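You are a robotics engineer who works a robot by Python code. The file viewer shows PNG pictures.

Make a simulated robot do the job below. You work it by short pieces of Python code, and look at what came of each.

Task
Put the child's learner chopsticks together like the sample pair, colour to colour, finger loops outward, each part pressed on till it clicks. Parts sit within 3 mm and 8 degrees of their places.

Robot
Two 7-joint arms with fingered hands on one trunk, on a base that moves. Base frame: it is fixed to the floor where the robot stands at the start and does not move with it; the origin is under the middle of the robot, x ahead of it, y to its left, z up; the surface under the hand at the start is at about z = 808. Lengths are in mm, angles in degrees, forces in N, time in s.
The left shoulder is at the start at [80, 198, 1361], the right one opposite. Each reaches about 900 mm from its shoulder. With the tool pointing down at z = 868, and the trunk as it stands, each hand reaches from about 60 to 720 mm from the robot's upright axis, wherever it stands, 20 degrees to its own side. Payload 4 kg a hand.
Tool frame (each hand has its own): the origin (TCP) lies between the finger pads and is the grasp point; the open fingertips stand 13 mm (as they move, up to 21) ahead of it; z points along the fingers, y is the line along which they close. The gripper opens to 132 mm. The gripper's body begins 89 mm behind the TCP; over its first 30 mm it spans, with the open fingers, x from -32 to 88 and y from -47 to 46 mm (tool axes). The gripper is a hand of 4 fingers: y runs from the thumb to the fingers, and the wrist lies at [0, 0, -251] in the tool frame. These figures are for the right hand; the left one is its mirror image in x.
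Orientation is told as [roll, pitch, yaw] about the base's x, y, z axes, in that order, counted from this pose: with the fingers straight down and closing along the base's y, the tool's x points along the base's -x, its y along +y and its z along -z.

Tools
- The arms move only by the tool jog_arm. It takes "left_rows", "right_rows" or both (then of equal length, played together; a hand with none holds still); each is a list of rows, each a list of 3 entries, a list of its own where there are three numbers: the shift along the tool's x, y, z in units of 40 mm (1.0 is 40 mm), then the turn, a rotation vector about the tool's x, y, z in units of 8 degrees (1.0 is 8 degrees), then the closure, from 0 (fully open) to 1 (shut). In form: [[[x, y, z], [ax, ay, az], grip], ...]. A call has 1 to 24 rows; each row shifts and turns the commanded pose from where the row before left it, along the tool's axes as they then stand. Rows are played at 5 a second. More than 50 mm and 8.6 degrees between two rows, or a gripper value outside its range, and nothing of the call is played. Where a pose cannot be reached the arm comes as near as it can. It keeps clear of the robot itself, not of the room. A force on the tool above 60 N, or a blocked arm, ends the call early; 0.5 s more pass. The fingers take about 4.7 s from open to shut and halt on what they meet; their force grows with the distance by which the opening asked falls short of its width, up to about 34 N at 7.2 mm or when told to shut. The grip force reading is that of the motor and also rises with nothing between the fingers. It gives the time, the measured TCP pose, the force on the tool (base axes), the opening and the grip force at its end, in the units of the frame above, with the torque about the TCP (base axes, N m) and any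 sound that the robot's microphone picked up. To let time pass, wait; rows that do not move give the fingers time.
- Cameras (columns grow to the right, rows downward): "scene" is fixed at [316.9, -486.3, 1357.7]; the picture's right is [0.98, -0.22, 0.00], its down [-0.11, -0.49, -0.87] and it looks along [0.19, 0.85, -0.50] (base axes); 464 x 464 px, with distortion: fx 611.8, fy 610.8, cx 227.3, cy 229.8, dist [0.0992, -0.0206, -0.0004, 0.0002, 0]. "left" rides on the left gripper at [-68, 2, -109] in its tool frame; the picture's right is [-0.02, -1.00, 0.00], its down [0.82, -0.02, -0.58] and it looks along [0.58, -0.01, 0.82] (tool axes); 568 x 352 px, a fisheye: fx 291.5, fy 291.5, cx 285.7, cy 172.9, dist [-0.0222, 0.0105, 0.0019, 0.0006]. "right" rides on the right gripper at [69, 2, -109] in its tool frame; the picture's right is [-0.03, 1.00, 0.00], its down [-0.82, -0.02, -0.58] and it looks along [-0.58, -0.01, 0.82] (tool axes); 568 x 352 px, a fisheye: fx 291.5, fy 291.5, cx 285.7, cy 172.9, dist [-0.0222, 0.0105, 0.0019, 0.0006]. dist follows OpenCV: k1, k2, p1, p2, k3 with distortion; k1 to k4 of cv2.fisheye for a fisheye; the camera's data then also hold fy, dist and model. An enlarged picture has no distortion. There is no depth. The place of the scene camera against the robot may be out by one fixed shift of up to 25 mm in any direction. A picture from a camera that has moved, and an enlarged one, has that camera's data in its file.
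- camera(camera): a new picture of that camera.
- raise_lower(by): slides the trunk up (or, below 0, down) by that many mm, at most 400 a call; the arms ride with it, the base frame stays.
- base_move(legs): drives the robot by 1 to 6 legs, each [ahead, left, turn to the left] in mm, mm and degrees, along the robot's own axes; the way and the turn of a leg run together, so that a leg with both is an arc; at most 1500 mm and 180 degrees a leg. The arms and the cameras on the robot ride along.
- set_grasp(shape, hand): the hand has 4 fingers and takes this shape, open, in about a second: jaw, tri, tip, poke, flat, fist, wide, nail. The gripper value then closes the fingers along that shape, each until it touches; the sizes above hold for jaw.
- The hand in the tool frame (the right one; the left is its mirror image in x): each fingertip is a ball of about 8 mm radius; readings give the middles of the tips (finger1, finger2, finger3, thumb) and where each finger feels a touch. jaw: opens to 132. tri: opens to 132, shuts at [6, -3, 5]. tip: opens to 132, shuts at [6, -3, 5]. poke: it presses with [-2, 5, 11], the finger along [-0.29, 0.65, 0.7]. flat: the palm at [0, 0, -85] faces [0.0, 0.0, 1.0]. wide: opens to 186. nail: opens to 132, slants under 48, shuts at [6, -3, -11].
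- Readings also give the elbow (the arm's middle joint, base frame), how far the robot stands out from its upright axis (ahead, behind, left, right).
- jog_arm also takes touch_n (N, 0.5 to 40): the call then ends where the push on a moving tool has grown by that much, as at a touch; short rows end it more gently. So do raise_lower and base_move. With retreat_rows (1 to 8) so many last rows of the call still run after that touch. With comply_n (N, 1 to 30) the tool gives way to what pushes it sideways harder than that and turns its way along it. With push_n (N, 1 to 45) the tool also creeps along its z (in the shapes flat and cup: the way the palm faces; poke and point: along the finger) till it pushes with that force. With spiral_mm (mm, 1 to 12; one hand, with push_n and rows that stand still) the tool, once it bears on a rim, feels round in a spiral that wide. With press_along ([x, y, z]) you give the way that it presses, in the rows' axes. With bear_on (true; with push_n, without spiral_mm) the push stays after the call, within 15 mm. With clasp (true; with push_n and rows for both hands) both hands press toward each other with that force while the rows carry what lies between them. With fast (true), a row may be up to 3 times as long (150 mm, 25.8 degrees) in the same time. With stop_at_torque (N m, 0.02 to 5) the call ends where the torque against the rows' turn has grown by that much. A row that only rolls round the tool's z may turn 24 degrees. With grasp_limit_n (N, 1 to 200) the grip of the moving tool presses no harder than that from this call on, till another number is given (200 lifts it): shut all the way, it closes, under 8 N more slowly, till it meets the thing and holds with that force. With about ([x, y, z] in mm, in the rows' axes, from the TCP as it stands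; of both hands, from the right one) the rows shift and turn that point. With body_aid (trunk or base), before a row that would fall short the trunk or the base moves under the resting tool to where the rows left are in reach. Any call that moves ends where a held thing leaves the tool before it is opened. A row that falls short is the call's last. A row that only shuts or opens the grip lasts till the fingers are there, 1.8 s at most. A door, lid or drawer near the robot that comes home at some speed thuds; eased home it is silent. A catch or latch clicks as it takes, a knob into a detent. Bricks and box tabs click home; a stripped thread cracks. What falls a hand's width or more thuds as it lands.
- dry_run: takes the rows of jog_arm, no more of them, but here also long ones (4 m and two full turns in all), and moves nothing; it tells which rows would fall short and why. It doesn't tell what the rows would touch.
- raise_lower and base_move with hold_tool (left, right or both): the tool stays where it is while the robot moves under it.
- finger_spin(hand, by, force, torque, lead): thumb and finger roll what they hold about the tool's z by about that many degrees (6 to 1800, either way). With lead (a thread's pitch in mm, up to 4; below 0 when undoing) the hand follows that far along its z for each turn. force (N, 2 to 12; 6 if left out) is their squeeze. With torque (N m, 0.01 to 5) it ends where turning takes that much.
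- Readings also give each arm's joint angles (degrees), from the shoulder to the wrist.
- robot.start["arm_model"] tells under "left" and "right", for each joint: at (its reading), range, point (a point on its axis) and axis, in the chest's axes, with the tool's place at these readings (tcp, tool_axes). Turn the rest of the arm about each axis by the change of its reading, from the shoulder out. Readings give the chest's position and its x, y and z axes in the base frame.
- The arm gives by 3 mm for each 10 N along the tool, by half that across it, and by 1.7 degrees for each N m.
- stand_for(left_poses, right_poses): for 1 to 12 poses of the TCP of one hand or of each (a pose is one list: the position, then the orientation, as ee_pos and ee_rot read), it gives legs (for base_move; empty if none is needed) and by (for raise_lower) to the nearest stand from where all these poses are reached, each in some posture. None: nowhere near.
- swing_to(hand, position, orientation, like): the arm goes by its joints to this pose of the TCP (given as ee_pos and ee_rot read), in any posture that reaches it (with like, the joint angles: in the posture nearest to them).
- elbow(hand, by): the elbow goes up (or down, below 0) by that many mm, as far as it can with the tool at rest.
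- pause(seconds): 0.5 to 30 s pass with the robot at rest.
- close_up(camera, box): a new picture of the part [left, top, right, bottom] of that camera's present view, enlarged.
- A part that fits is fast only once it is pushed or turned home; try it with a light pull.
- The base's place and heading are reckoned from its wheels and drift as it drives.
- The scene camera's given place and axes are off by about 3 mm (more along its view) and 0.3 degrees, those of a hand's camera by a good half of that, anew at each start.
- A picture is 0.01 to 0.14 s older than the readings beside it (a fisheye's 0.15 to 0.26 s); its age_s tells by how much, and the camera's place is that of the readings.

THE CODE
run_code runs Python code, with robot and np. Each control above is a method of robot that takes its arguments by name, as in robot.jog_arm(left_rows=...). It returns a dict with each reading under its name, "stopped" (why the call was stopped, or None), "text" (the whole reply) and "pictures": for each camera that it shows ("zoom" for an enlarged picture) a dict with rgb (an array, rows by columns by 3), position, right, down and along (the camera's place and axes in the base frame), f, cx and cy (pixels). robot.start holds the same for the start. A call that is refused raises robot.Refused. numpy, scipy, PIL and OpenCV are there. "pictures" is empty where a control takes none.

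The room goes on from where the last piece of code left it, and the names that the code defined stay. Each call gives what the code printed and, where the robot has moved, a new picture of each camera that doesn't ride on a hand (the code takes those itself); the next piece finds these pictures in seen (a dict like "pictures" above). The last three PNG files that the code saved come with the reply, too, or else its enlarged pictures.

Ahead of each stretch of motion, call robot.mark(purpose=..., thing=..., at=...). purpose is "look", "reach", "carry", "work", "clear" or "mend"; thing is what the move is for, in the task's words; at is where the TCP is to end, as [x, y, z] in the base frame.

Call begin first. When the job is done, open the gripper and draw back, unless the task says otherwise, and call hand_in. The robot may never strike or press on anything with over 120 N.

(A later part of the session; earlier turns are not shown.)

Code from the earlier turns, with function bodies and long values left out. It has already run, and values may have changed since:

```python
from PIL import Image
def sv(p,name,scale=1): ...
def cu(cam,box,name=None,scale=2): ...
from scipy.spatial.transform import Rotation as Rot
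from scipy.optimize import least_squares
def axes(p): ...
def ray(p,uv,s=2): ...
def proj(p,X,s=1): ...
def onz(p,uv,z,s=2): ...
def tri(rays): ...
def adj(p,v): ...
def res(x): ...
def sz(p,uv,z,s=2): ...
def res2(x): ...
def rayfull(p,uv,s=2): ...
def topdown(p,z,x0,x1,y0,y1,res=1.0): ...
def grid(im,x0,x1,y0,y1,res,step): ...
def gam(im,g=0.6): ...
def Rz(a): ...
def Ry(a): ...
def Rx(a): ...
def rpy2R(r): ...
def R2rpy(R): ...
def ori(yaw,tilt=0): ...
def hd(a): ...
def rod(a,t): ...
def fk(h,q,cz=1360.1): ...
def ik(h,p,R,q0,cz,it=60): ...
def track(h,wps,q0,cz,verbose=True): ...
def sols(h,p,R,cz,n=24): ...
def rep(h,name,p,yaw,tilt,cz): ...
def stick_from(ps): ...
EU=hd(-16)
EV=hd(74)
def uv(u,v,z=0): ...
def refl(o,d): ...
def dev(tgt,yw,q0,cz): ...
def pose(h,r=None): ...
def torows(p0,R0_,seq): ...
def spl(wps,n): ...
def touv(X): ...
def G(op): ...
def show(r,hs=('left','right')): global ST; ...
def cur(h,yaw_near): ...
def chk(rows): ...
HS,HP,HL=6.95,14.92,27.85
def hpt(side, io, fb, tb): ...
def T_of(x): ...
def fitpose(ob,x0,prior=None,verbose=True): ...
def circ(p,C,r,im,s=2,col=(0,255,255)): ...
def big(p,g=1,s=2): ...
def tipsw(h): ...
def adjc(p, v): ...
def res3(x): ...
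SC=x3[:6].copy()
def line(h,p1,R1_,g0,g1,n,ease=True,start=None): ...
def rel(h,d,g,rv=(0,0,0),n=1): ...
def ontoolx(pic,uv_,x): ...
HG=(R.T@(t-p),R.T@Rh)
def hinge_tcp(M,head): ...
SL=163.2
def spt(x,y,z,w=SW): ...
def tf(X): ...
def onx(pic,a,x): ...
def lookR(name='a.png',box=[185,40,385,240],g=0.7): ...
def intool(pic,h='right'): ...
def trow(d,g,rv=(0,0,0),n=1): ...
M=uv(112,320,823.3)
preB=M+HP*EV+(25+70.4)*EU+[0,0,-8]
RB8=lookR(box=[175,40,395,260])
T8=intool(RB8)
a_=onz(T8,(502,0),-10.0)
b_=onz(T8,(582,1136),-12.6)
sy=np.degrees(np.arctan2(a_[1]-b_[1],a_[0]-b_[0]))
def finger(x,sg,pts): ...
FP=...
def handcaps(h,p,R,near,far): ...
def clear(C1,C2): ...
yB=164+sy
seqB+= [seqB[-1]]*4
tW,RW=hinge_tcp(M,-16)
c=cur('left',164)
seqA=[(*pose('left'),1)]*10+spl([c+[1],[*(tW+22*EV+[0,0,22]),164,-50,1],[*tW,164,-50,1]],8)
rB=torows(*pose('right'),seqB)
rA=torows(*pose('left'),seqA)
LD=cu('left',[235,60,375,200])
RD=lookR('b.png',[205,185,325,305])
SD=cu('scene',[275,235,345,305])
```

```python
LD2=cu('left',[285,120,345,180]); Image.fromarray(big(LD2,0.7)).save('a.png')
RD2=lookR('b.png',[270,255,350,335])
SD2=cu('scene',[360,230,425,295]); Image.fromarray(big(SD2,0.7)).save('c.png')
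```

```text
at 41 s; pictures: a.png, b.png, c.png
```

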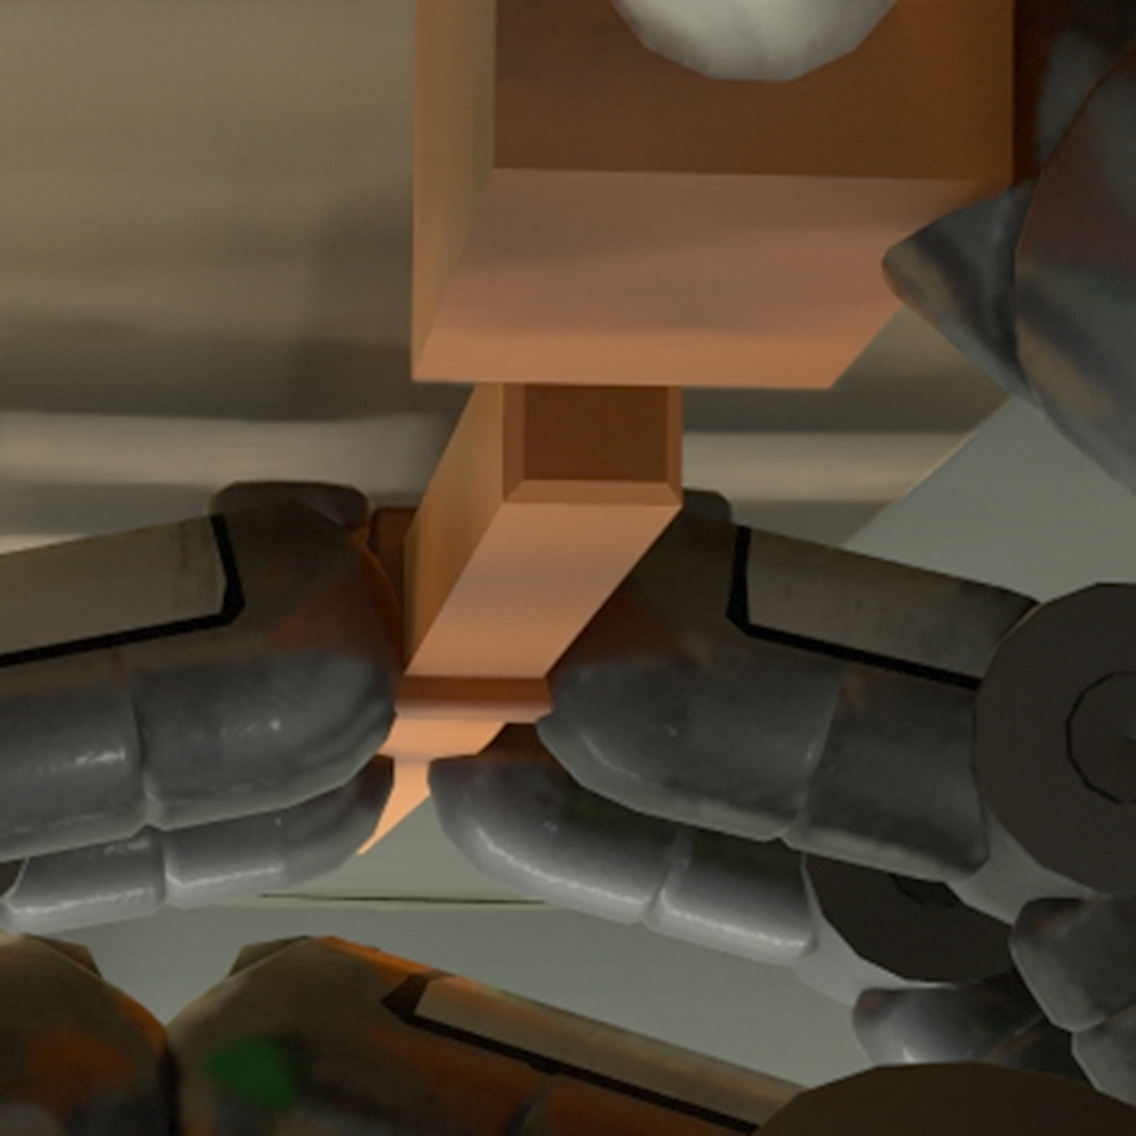

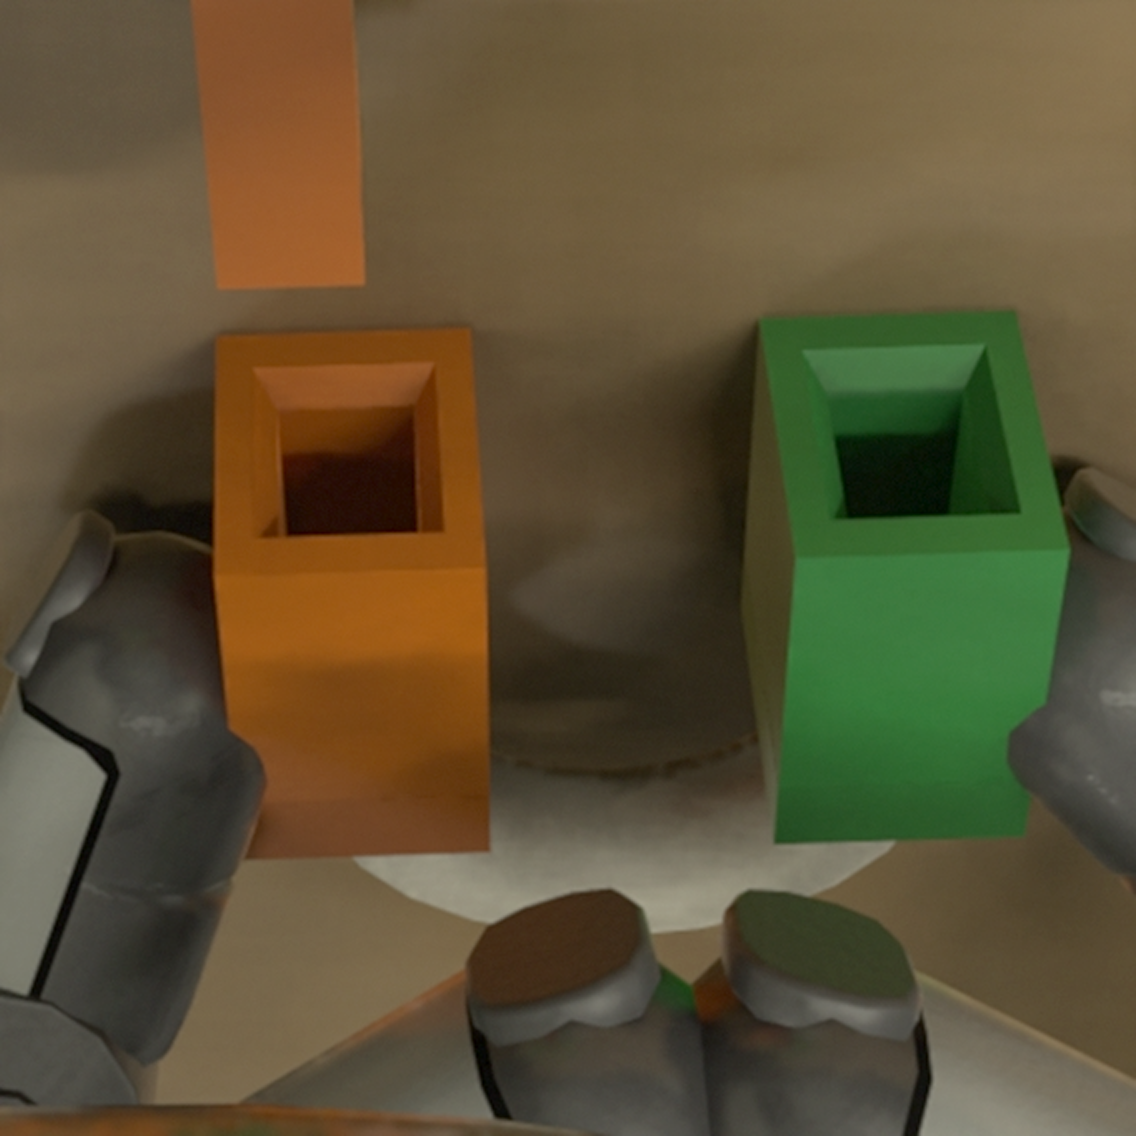

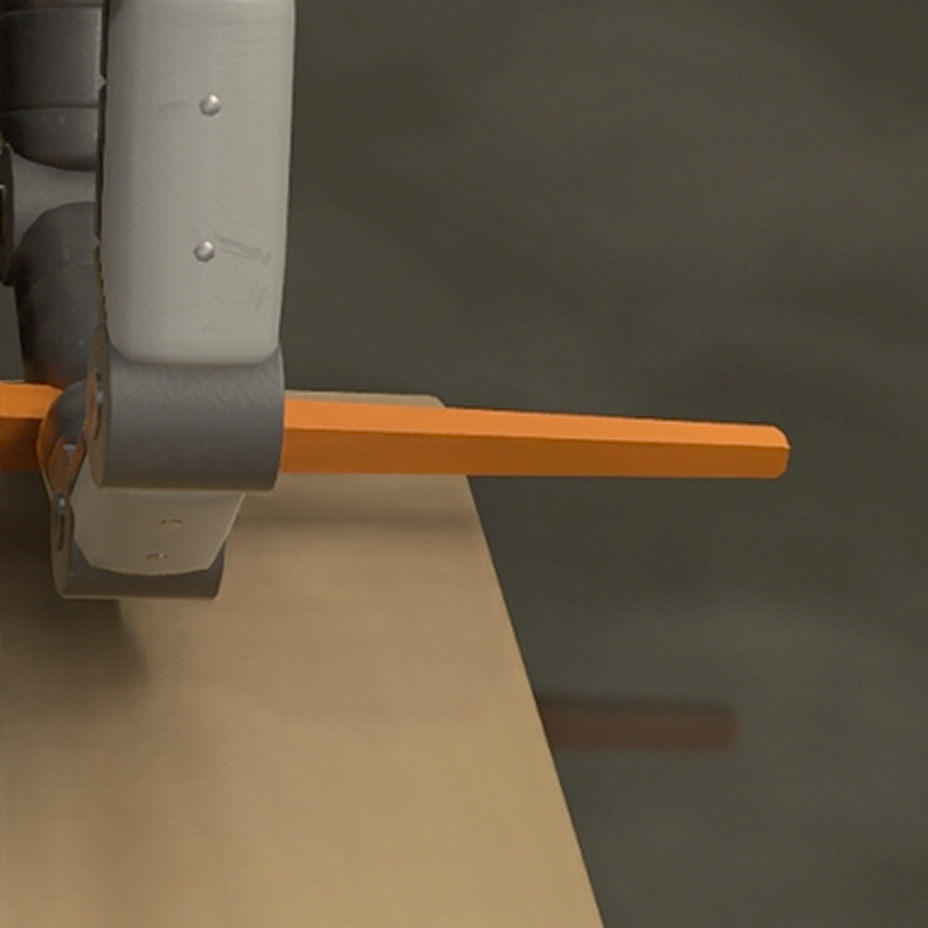

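```python
def joint(ob,inits,priors=None,verbose=True):
    # ob: (cam,pic,obj,X or (Xa,Xb),uv)
    keys=list(inits); x0=np.r_[np.zeros(18),np.concatenate([inits[k] for k in keys])].astype(float)
    base={}
    for c,pic,k,X,a in ob:
        if id(pic) not in base: base[id(pic)]=adj(pic,SC) if c=='s' else pic
    rays=[ray(base[id(pic)],a) for c,pic,k,X,a in ob]; ci={'s':0,'r':6,'l':12}
    def f(x):
        T={k:T_of(x[18+6*i:24+6*i]) for i,k in enumerate(keys)}
        RC={c:Rot.from_rotvec(np.radians(x[i+3:i+6])).as_matrix() for c,i in ci.items()}; out=[]
        for (c,pic,k,X,a),(o,d) in zip(ob,rays):
            o=o+x[ci[c]:ci[c]+3]; d=RC[c]@d; t,R=T[k]; sg=0.2 if c=='s' else 0.1
            if isinstance(X,tuple):
                A=R@X[0]+t; n=np.cross(R@(X[1]-X[0]),d); out+=[(A-o)@n/np.linalg.norm(n)/sg,0,0]
            else: out+=list(np.cross(R@X+t-o,d)/sg)
        out+=list(x[:3]/4)+list(x[3:6]/0.15)+list(x[6:9]/2)+list(x[9:12]/0.25)+list(x[12:15]/2)+list(x[15:18]/0.25)
        for i,k in enumerate(keys):
            out+=list((x[18+6*i:24+6*i]-x0[18+6*i:24+6*i])/np.array((priors or {}).get(k,[100,100,100,10,10,10])))
        return np.array(out)
    s=least_squares(f,x0); x=s.x
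    if verbose:
        print('cams',x[:18].reshape(3,6).round(2).tolist()); print('res/sigma',np.round(np.linalg.norm(s.fun[:3*len(ob)].reshape(-1,3),axis=1),1))
    out={k:x[18+6*i:24+6*i] for i,k in enumerate(keys)}
    for k in keys: print(k,out[k])
    return out
def relpose(a,b,off=(0,0,0)):
    ta,Ra=T_of(a); tb,Rb=T_of(b); return np.r_[Ra.T@(tb-ta)-off,Rot.from_matrix(Ra.T@Rb).as_euler('xyz',degrees=True)]
def edge(y,z): return (spt(0,y,z),spt(50,y,z))
ob=[('l',LD,'h',hpt(-1,1,1,-1),(32,270)),('l',LD,'h',hpt(-1,1,1,1),(22,530)),('l',LD,'h',hpt(-1,-1,1,1),(289,538)),('l',LD,'h',hpt(-1,1,0,1),(91,642)),('l',LD,'h',hpt(-1,-1,0,1),(306,648)),
('l',LD,'h',hpt(1,1,1,-1),(860,289)),('l',LD2,'h',hpt(1,1,1,1),(1012,180)),('l',LD2,'h',hpt(1,-1,1,1),(494,168)),('l',LD2,'h',hpt(1,1,0,1),(830,389)),('l',LD2,'h',hpt(1,-1,0,1),(413,379)),
('r',RD2,'h',hpt(1,1,0,-1),(217,337)),('r',RD2,'h',hpt(1,-1,0,-1),(471,328)),('r',RD2,'h',hpt(1,1,0,1),(215,574)),('r',RD2,'h',hpt(1,-1,0,1),(487,566)),('r',RD2,'h',hpt(1,-1,1,1),(490,851)),
('r',RD2,'h',hpt(-1,-1,0,-1),(759,319)),('r',RD2,'h',hpt(-1,1,0,-1),(1015,310)),('r',RD2,'h',hpt(-1,-1,0,1),(796,556)),('r',RD2,'h',hpt(-1,1,0,1),(1069,547)),('r',RD2,'h',hpt(-1,-1,1,1),(776,842)),('r',RD2,'h',hpt(-1,1,1,1),(1025,835)),
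('s',SD,'h',hpt(-1,1,0,1),(265,455)),('s',SD,'h',hpt(-1,1,0,-1),(259,554)),('s',SD,'h',hpt(-1,-1,0,1),(261,389)),('s',SD,'h',hpt(1,-1,0,1),(256,314)),('s',SD,'h',hpt(-1,-1,1,1),(22,380)),
('l',LD2,'k',spt(0,-1,1),(503,502)),('l',LD2,'k',spt(0,1,1),(682,506)),('l',LD2,'k',spt(50,-1,1),(406,676)),('l',LD2,'k',spt(50,1,1),(546,679)),
('r',RD2,'k',spt(0,1,1),(217,289)),('r',RD2,'k',spt(0,-1,1),(365,285)),('r',RD,'k',edge(1,1),(689,270)),('r',RD,'k',edge(-1,1),(824,280)),
('s',SD,'k',spt(0,1,1),(448,266)),('s',SD,'k',spt(0,-1,1),(451,298)),('s',SD,'k',spt(0,-1,-1),(448,346)),('s',SD,'k',edge(-1,-1),(830,359)),('s',SD2,'k',spt(SL,1,1,2),(775,425)),('s',SD2,'k',spt(SL,-1,-1,2),(780,477))]
J=joint(ob,{'h':[*M,0,0,-16],'k':[*(M+15*EV+22*EU),0,0,-16]})
print(relpose(J['h'],J['k'],(0,HP,0)))
```

```text
cams [[-0.04, -0.34, 2.49, 0.01, 0.03, -0.03], [-1.3, 0.77, -1.02, 0.02, 0.01, 0.11], [1.3, -0.69, 0.4, 0.06, -0.16, -0.06]]
res/sigma [0.7 0.1 1.  0.3 0.7 1.3 0.3 0.7 0.4 0.3 0.2 0.8 0.4 0.8 0.4 0.8 0.1 0.2 0.2 0.5 0.3 0.6 0.2 0.5 0.2 0.3 0.5 1.1 0.1 0.7 0.8 0.8 0.3 0.5 0.1 0.5 0.8 0.4 0.9
 0.9]
h [579.17 270.97 824.39   0.21   0.04 -15.81]
k [606.23 280.84 827.73   0.11   0.05 -15.72]
[23.35  1.96  3.29 -0.1   0.01  0.09]
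at 41 s; pictures: none, as the robot has not moved
```

```python
AX=hd(-15.8); LAT=hd(74.2); UP=np.array([0,0,1.])
p0=pose('right')[0]
robot.mark(purpose='work',thing='orange stick into the orange socket of the hinge',at=[float(v) for v in p0-45*AX-2*LAT-3.3*UP])
rows=rel('right',-14*AX-1.96*LAT-3.25*UP,1,n=3)+rel('right',-24*AX,1,n=8)+rel('right',-8*AX,1,n=5)
show(robot.jog_arm(right_rows=rows,touch_n=4))
def look3(sb=[265,235,335,305],rb=[215,165,365,315],lb=[215,50,385,220]):
    L=cu('left',lb); Image.fromarray(big(L,0.7)).save('a.png')
    R_=lookR('b.png',rb)
    S=cu('scene',sb); Image.fromarray(big(S,0.7)).save('c.png'); return L,R_,S
LE,RE,SE=look3()
```

```text
t 43.5 stopped stopped in row 11 (right hand): the force on the tool changed by as much as was asked; the commanded pose now lies on the row's line, as far along as the tool got chest [88.8, 307.5, 1257.6]
  left [567.2, 273.6, 843.0] [-0.2, 50.0, 163.9] F [2.4, -1.1, 0.0] T [0.04, -0.04, -0.04] op 31.7 gf 33.3
    tips [[-17.5, 27.3, 5.8], [18.2, 4.5, -1.6], [17.9, -4.7, -3.1], [-18.7, -24.4, 4.4]] q [-40.1, -40.7, 56.6, 85.7, -4.5, -66.0, -43.0]
  right [639.1, 267.2, 814.7] [0.0, 1.4, 162.9] F [-2.0, 0.7, 0.0] T [-0.02, 0.02, 0.05] op 5.4 gf 10.2
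    tips [[17.9, 8.0, -12.2], [-17.7, 11.0, -11.2], [-18.0, -11.0, -10.9], [18.5, -10.4, -11.7]] q [-19.1, 4.8, 65.2, 26.7, 139.7, 117.4, -93.4]
  * left_touch [[-19.1, 22.8, 4.7], None, None, [-18.6, -21.1, 4.6]]
  * right_touch [[18.5, 1.9, -11.9], [-19.2, 4.9, -9.0], [-18.5, -4.7, -8.7], [17.5, -4.9, -12.0]]
  * right joints allow a turn about the tool's z of [280.0, -80.0]
  * stopped in row 11 (right hand) the force on the tool changed by as much as was asked; the commanded pose now lies on the row's line, as far along as the tool got
at 44 s; pictures: scene, a.png, b.png, c.png
```

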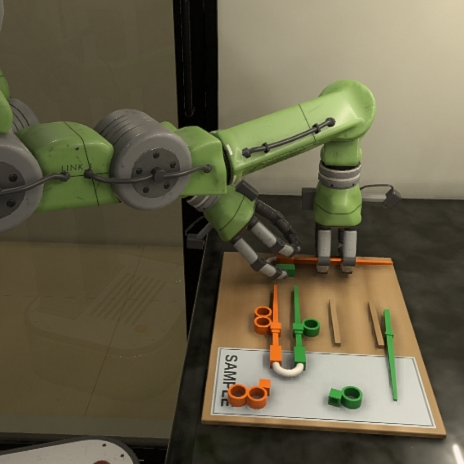

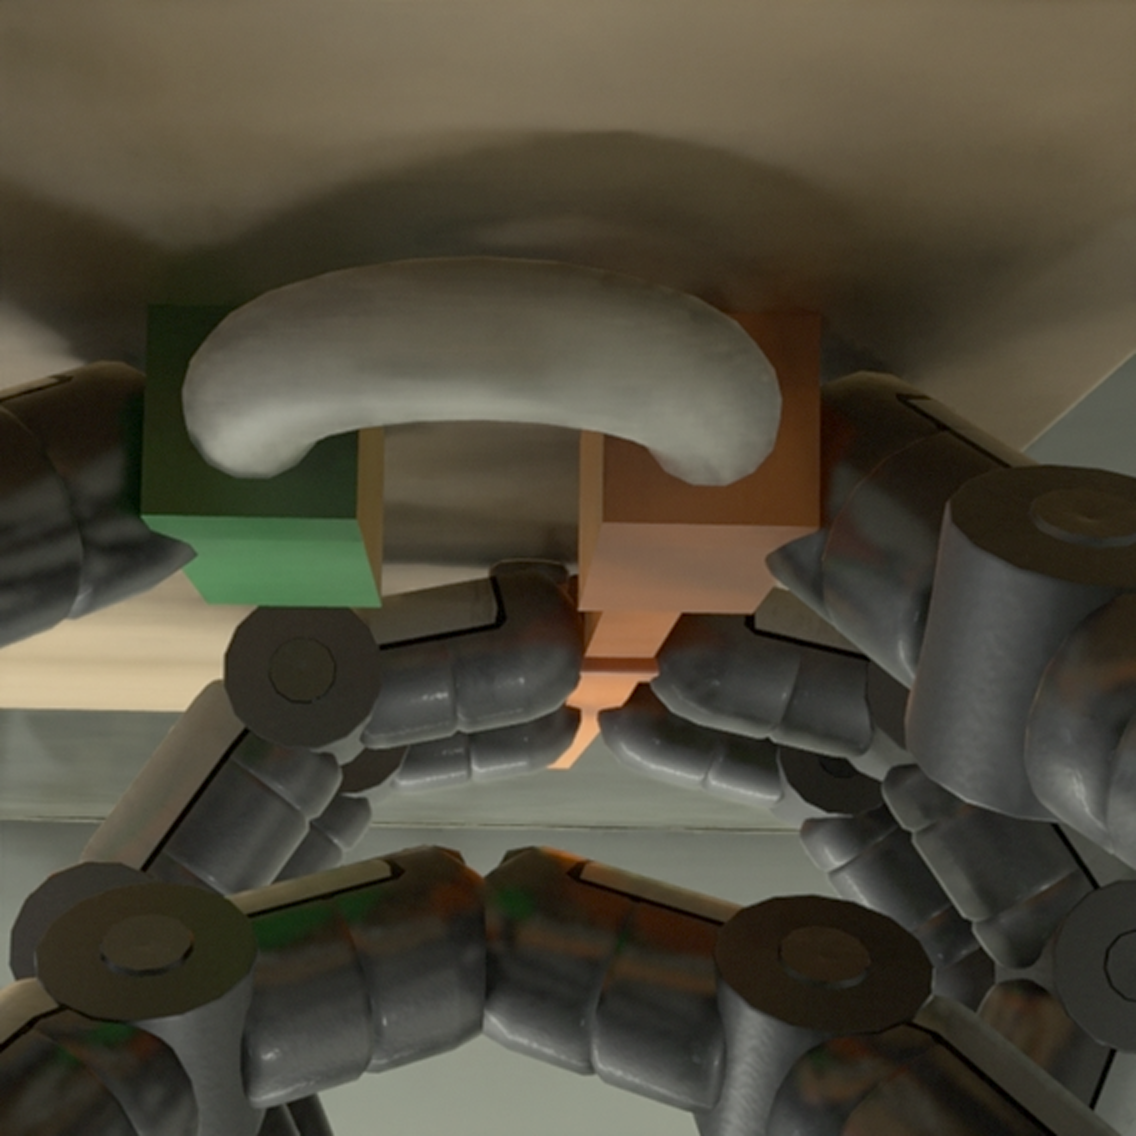

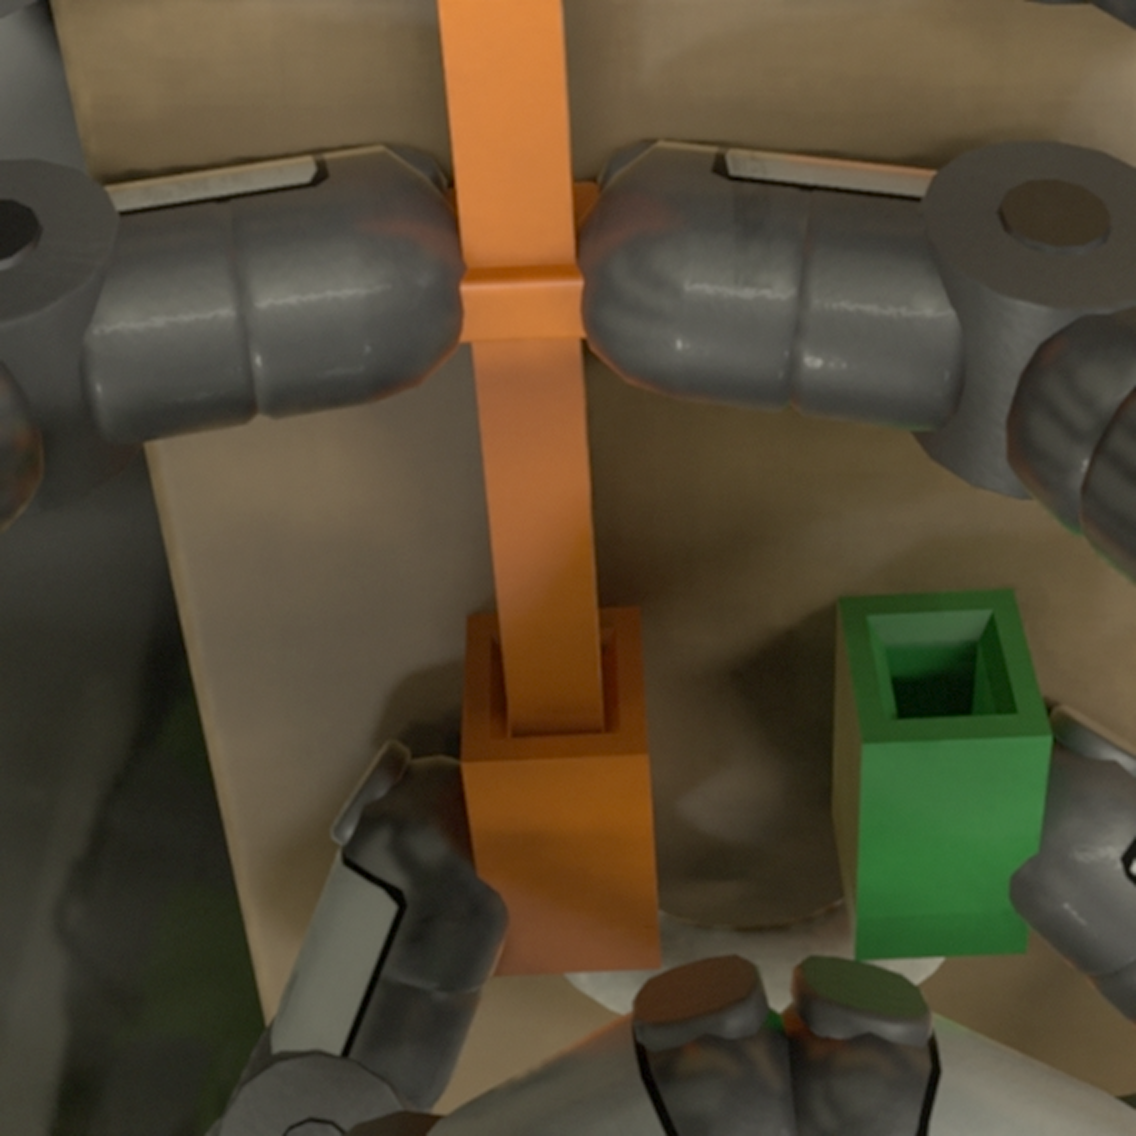

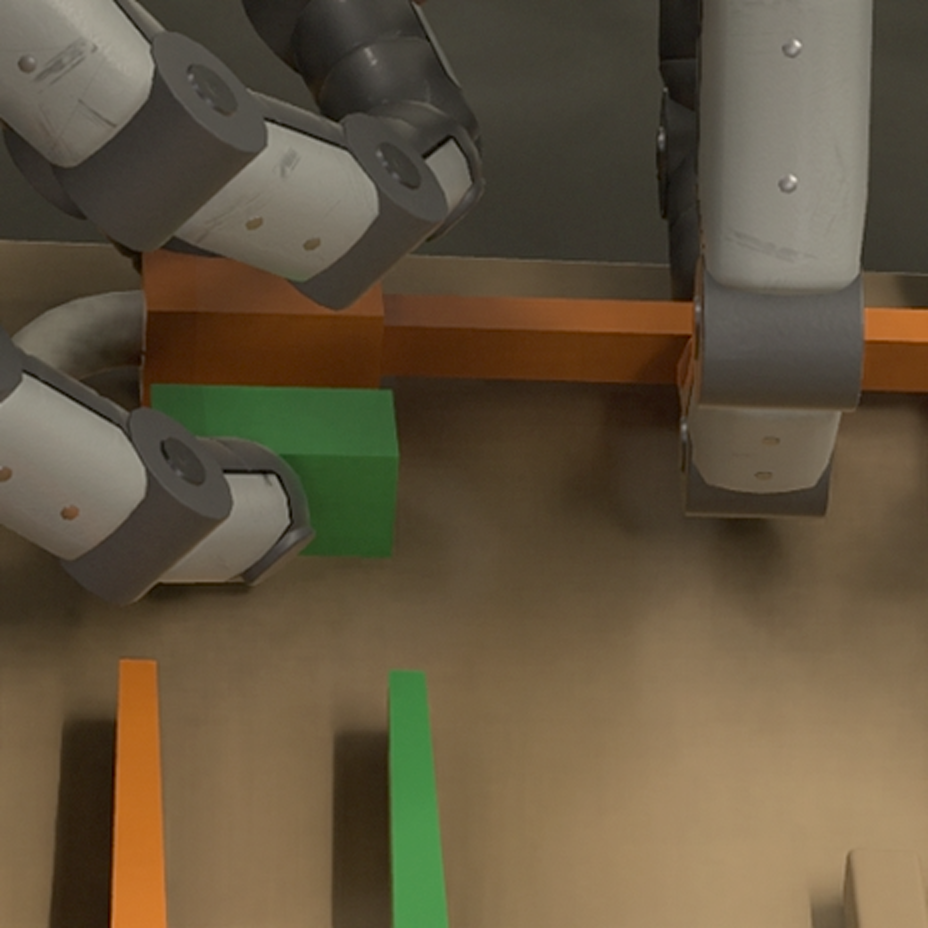

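```python
rows=rel('right',-13*AX,1,n=9)
r=robot.jog_arm(right_rows=rows,touch_n=16,grasp_limit_n=20); show(r)
LE,RE,SE=look3()
```

```text
t 45.7 stopped None chest [88.5, 307.4, 1257.6]
  left [562.6, 273.3, 843.5] [-0.3, 49.6, 164.0] F [-7.9, 0.8, 0.3] T [0.04, 0.12, 0.09] op 31.9 gf 34.7
    tips [[-17.5, 27.3, 5.8], [18.2, 4.5, -1.6], [17.9, -4.7, -3.1], [-18.7, -24.4, 4.4]] q [-40.4, -41.2, 56.8, 86.0, -4.3, -66.8, -42.5]
  right [630.0, 267.9, 815.0] [-0.1, 1.7, 162.7] F [7.7, -2.2, -0.1] T [0.01, 0.08, 0.01] op 4.7 gf 19.9
    tips [[18.0, 7.4, -12.6], [-17.7, 11.0, -11.2], [-18.0, -11.0, -10.9], [17.9, -9.5, -11.6]] q [-19.8, 1.9, 67.3, 28.3, 139.1, 118.0, -93.1]
  * left_touch [[-19.3, 23.6, 5.1], None, None, [-19.5, -20.6, 3.3]]
  * right_touch [[18.6, 2.2, -10.4], [-20.1, 5.1, -7.6], [-18.4, -3.5, -6.5], [18.1, -3.2, -12.1]]
  * right joints allow a turn about the tool's z of [280.0, -80.0]
at 46 s; pictures: scene, a.png, b.png, c.png
```

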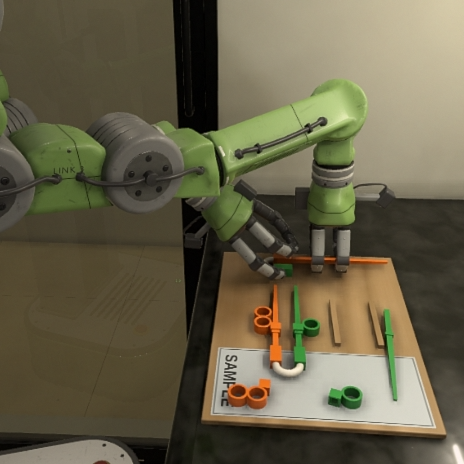

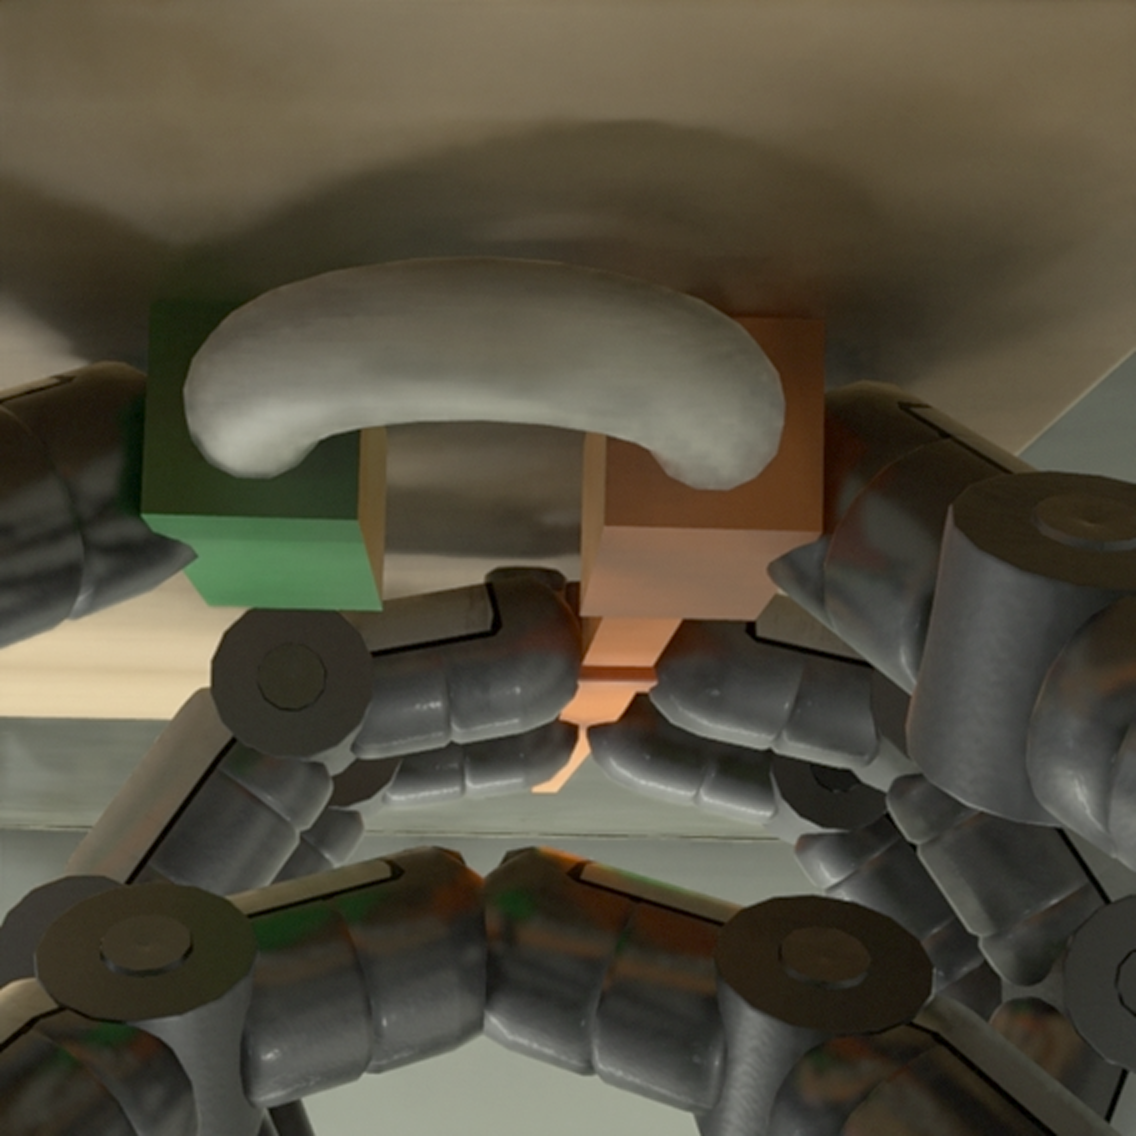

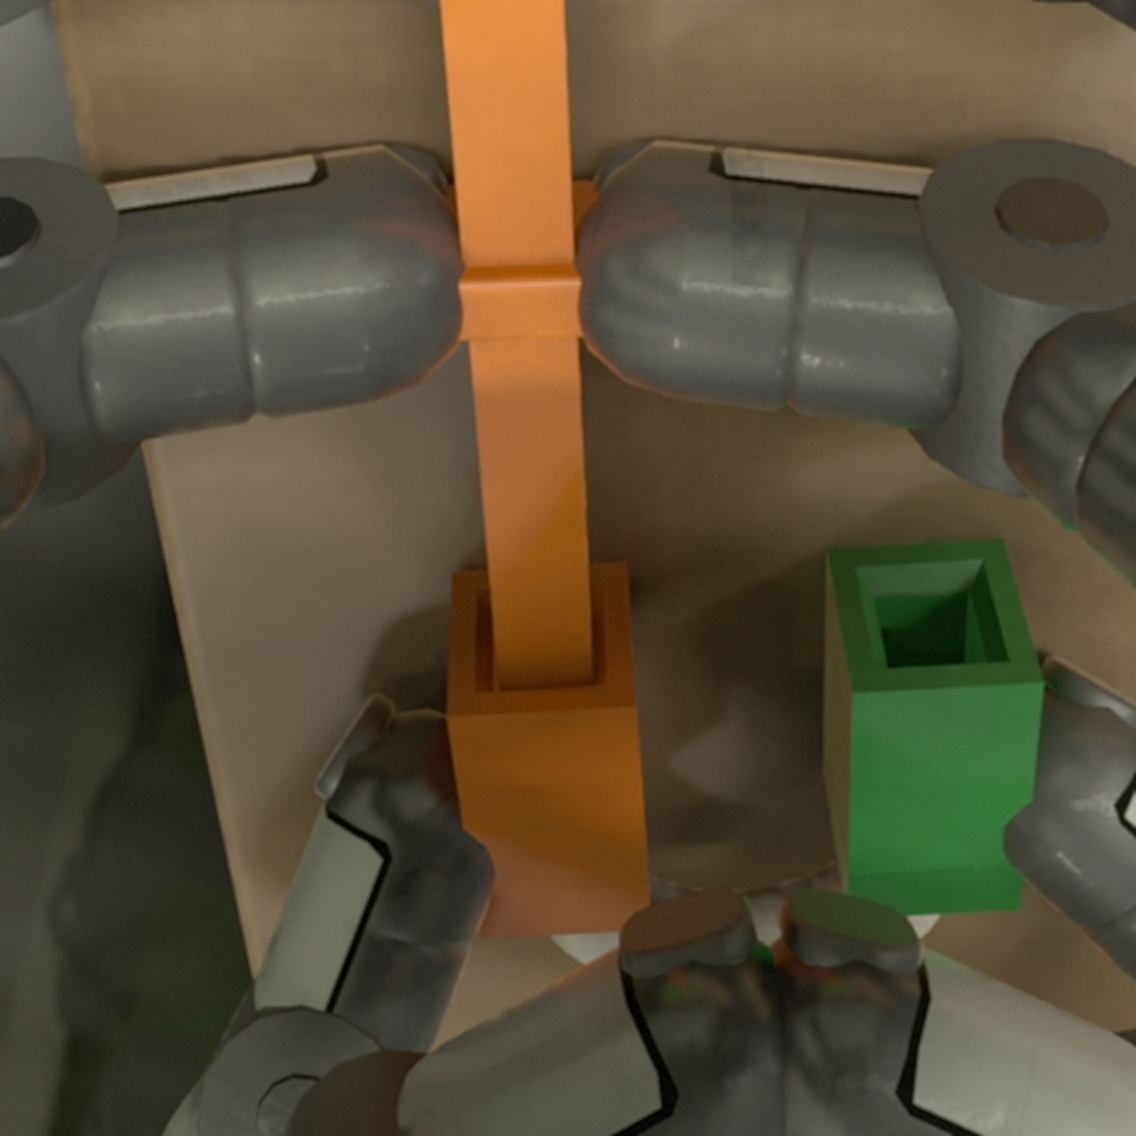

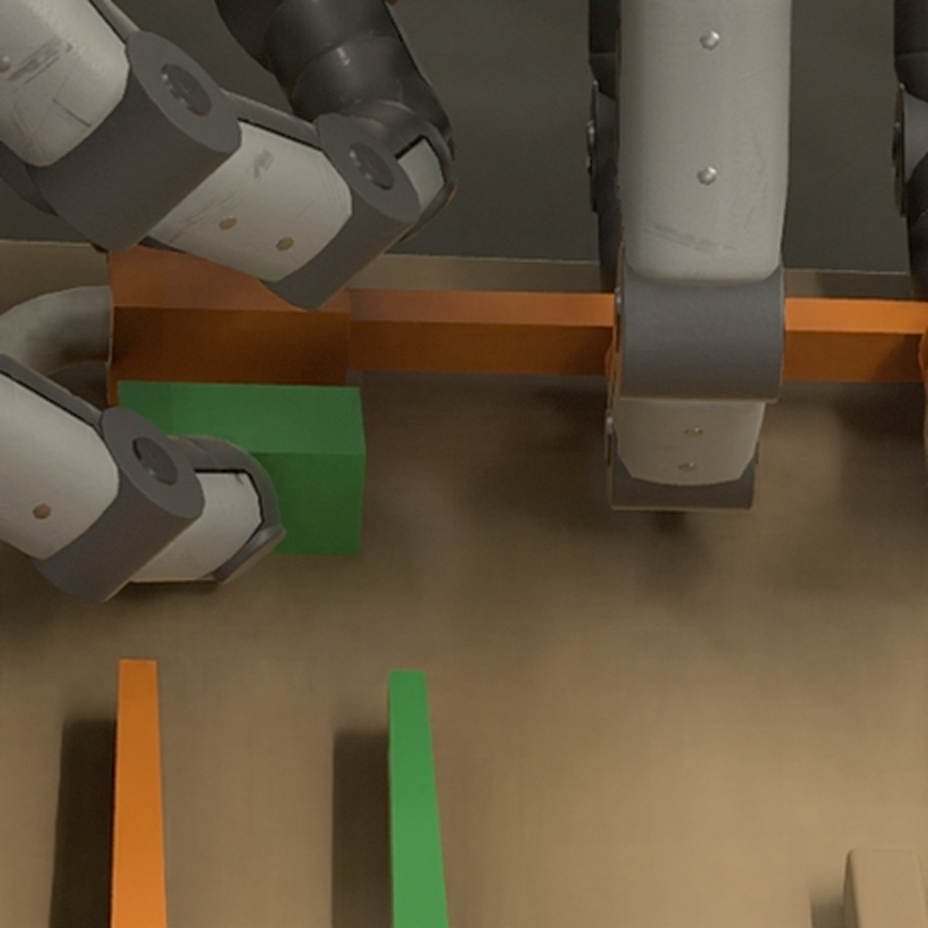

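```python
rows=rel('right',-9*AX,1,n=6)
r=robot.jog_arm(right_rows=rows,touch_n=12); show(r)
LE,RE,SE=look3()
```

```text
t 47.3 stopped None chest [89.2, 307.4, 1257.6]
  left [561.5, 273.8, 841.5] [-0.2, 49.4, 164.0] F [-10.5, 2.4, 1.7] T [0.01, 0.2, 0.08] op 32.3 gf 33.5
    tips [[-17.5, 27.3, 5.8], [18.2, 4.5, -1.6], [17.9, -4.7, -3.1], [-18.3, -24.8, 2.9]] q [-40.4, -41.3, 56.9, 86.1, -4.1, -67.1, -42.4]
  right [621.8, 271.2, 817.2] [0.0, 1.9, 162.8] F [9.6, -2.3, -0.1] T [0.03, 0.08, 0.02] op 4.6 gf 19.9
    tips [[18.0, 7.4, -12.6], [-17.7, 11.0, -11.2], [-18.0, -11.0, -10.9], [17.9, -9.5, -11.6]] q [-20.3, -0.3, 68.8, 29.3, 138.7, 118.6, -93.0]
  * left_touch [[-19.1, 22.8, 5.0], None, None, [-18.4, -21.8, 4.0]]
  * right_touch [[17.9, 1.8, -11.8], [-19.0, 5.0, -6.6], [-17.0, -5.3, -7.2], [18.1, -4.9, -12.0]]
  * right joints allow a turn about the tool's z of [280.0, -80.0]
  * heard snap
at 47 s; pictures: scene, a.png, b.png, c.png
```

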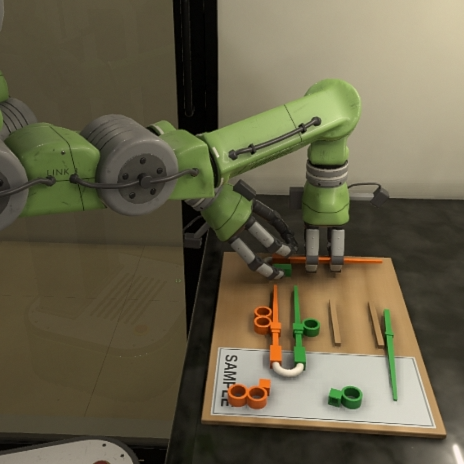

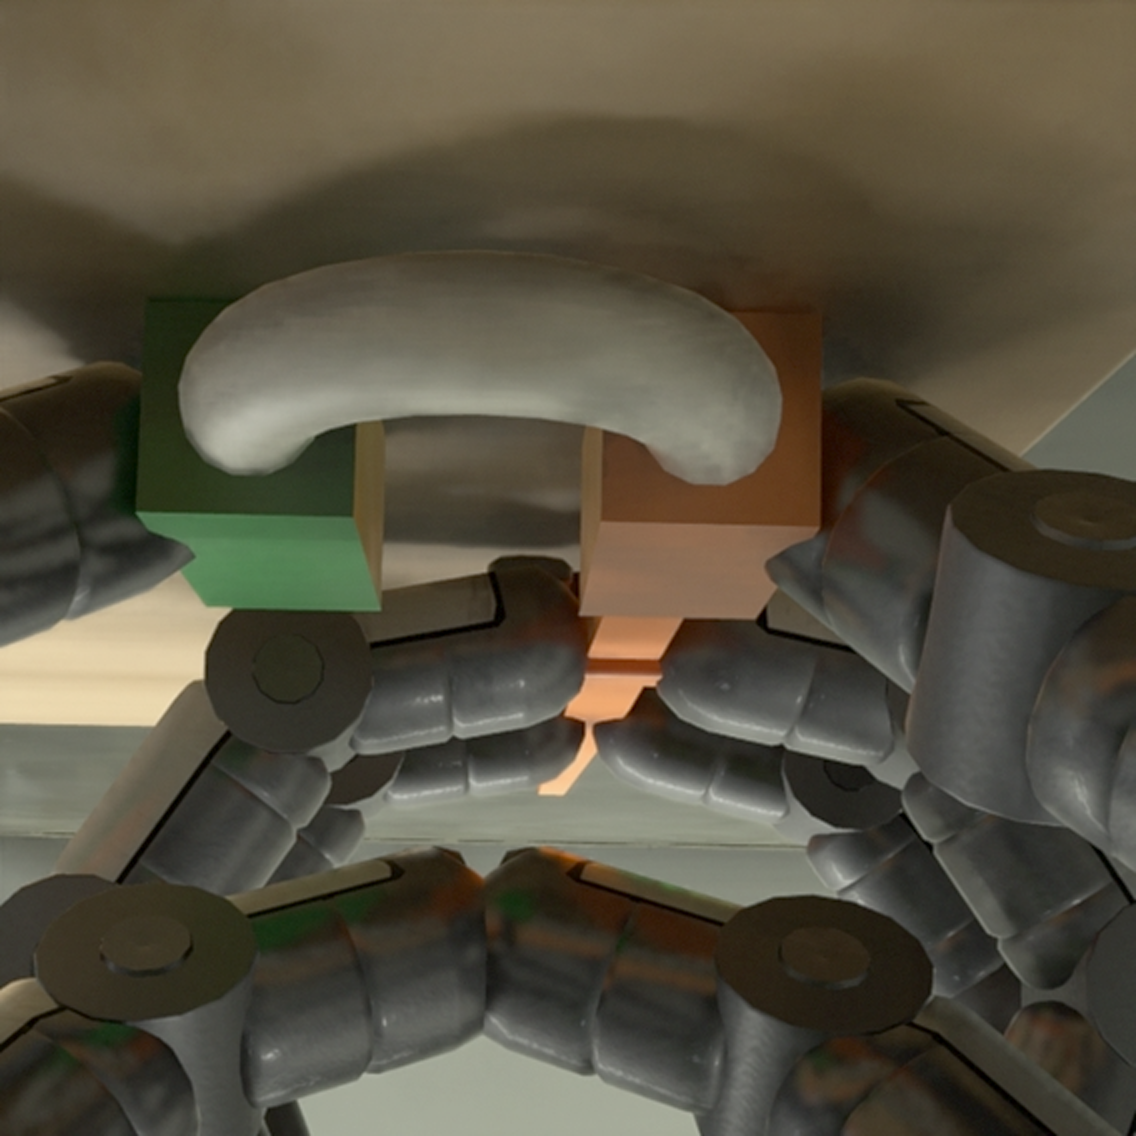

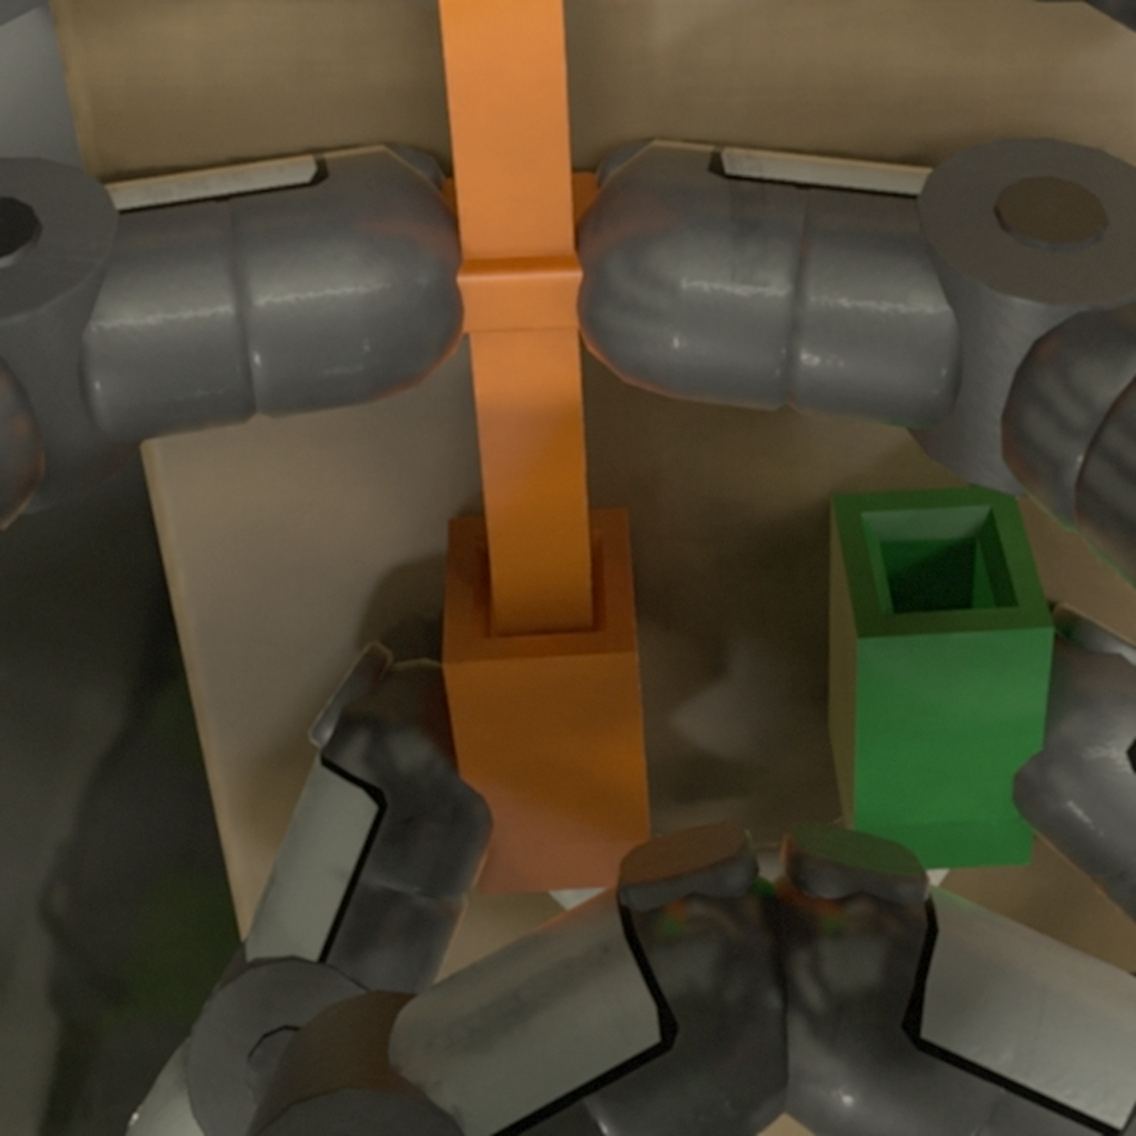

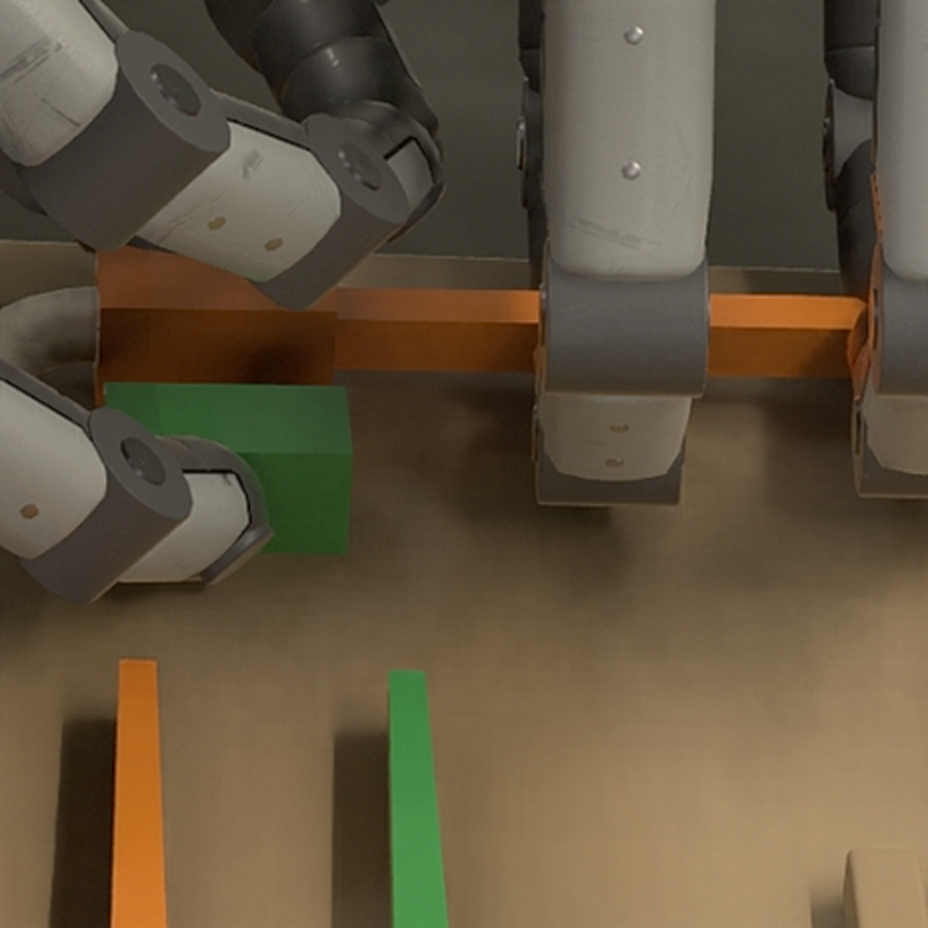

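```python
ob=[(RE,hpt(1,1,0,-1),(449,520)),(RE,hpt(1,-1,0,-1),(629,509)),(RE,hpt(1,1,0,1),(443,662)),(RE,hpt(1,-1,0,1),(637,650)),(RE,hpt(1,-1,0,1)+[0,0,0],(637,650)),(RE,hpt(-1,-1,0,-1),(832,495)),(RE,hpt(-1,-1,0,1),(858,638)),(RE,hpt(-1,1,0,1),(1053,625)),(RE,hpt(-1,1,1,1),(1031,861))]
xh=fitpose(ob,[*M,0,0,-16]); t,Rh=T_of(xh)
def inframe(pic,a,x,z):
    t,Rh=T_of(x); o,d=ray(pic,a); o=Rh.T@(o-t); d=Rh.T@d; return o+d*(z-o[2])/d[2]
print('collar',inframe(RE,(522,330),xh,5.2),inframe(RE,(517,258),xh,3.52))
rows=rel('right',13*AX,1,n=4)
r=robot.jog_arm(right_rows=rows); show(r)
RE2=lookR('b.png',[215,165,365,315])
```

```text
fit [573.62 271.77 826.08   0.53   0.09 -13.92] res mm [0.09 0.16 0.13 0.07 0.07 0.02 0.06 0.   0.06]
collar [29.56 13.71  5.2 ] [34.18 13.63  3.52]
t 48.6 stopped None chest [89.5, 307.3, 1257.6]
  left [567.6, 272.6, 843.6] [-0.2, 50.2, 163.8] F [6.0, -0.1, -2.1] T [-0.01, -0.06, -0.1] op 31.9 gf 34.1
    tips [[-17.5, 27.3, 5.8], [18.2, 4.5, -1.6], [17.9, -4.7, -3.1], [-19.0, -26.2, 4.4]] q [-40.0, -40.5, 56.5, 85.5, -4.5, -65.7, -43.2]
  right [629.7, 269.2, 814.3] [-0.1, 1.1, 162.8] F [-5.0, 0.2, 2.4] T [0.02, 0.07, 0.08] op 4.6 gf 19.9
    tips [[18.0, 7.4, -12.6], [-17.7, 11.0, -11.2], [-18.0, -11.0, -10.9], [17.9, -9.5, -11.6]] q [-19.7, 2.5, 66.7, 27.8, 139.3, 118.3, -93.4]
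  * left_touch [[-19.1, 21.1, 5.1], None, None, [-18.8, -21.8, 4.9]]
  * right_touch [[18.2, 2.3, -10.6], [-19.8, 4.4, -7.0], [-18.0, -4.4, -7.4], [18.6, -4.1, -11.6]]
  * right joints allow a turn about the tool's z of [280.0, -80.0]
at 49 s; pictures: scene, b.png
```

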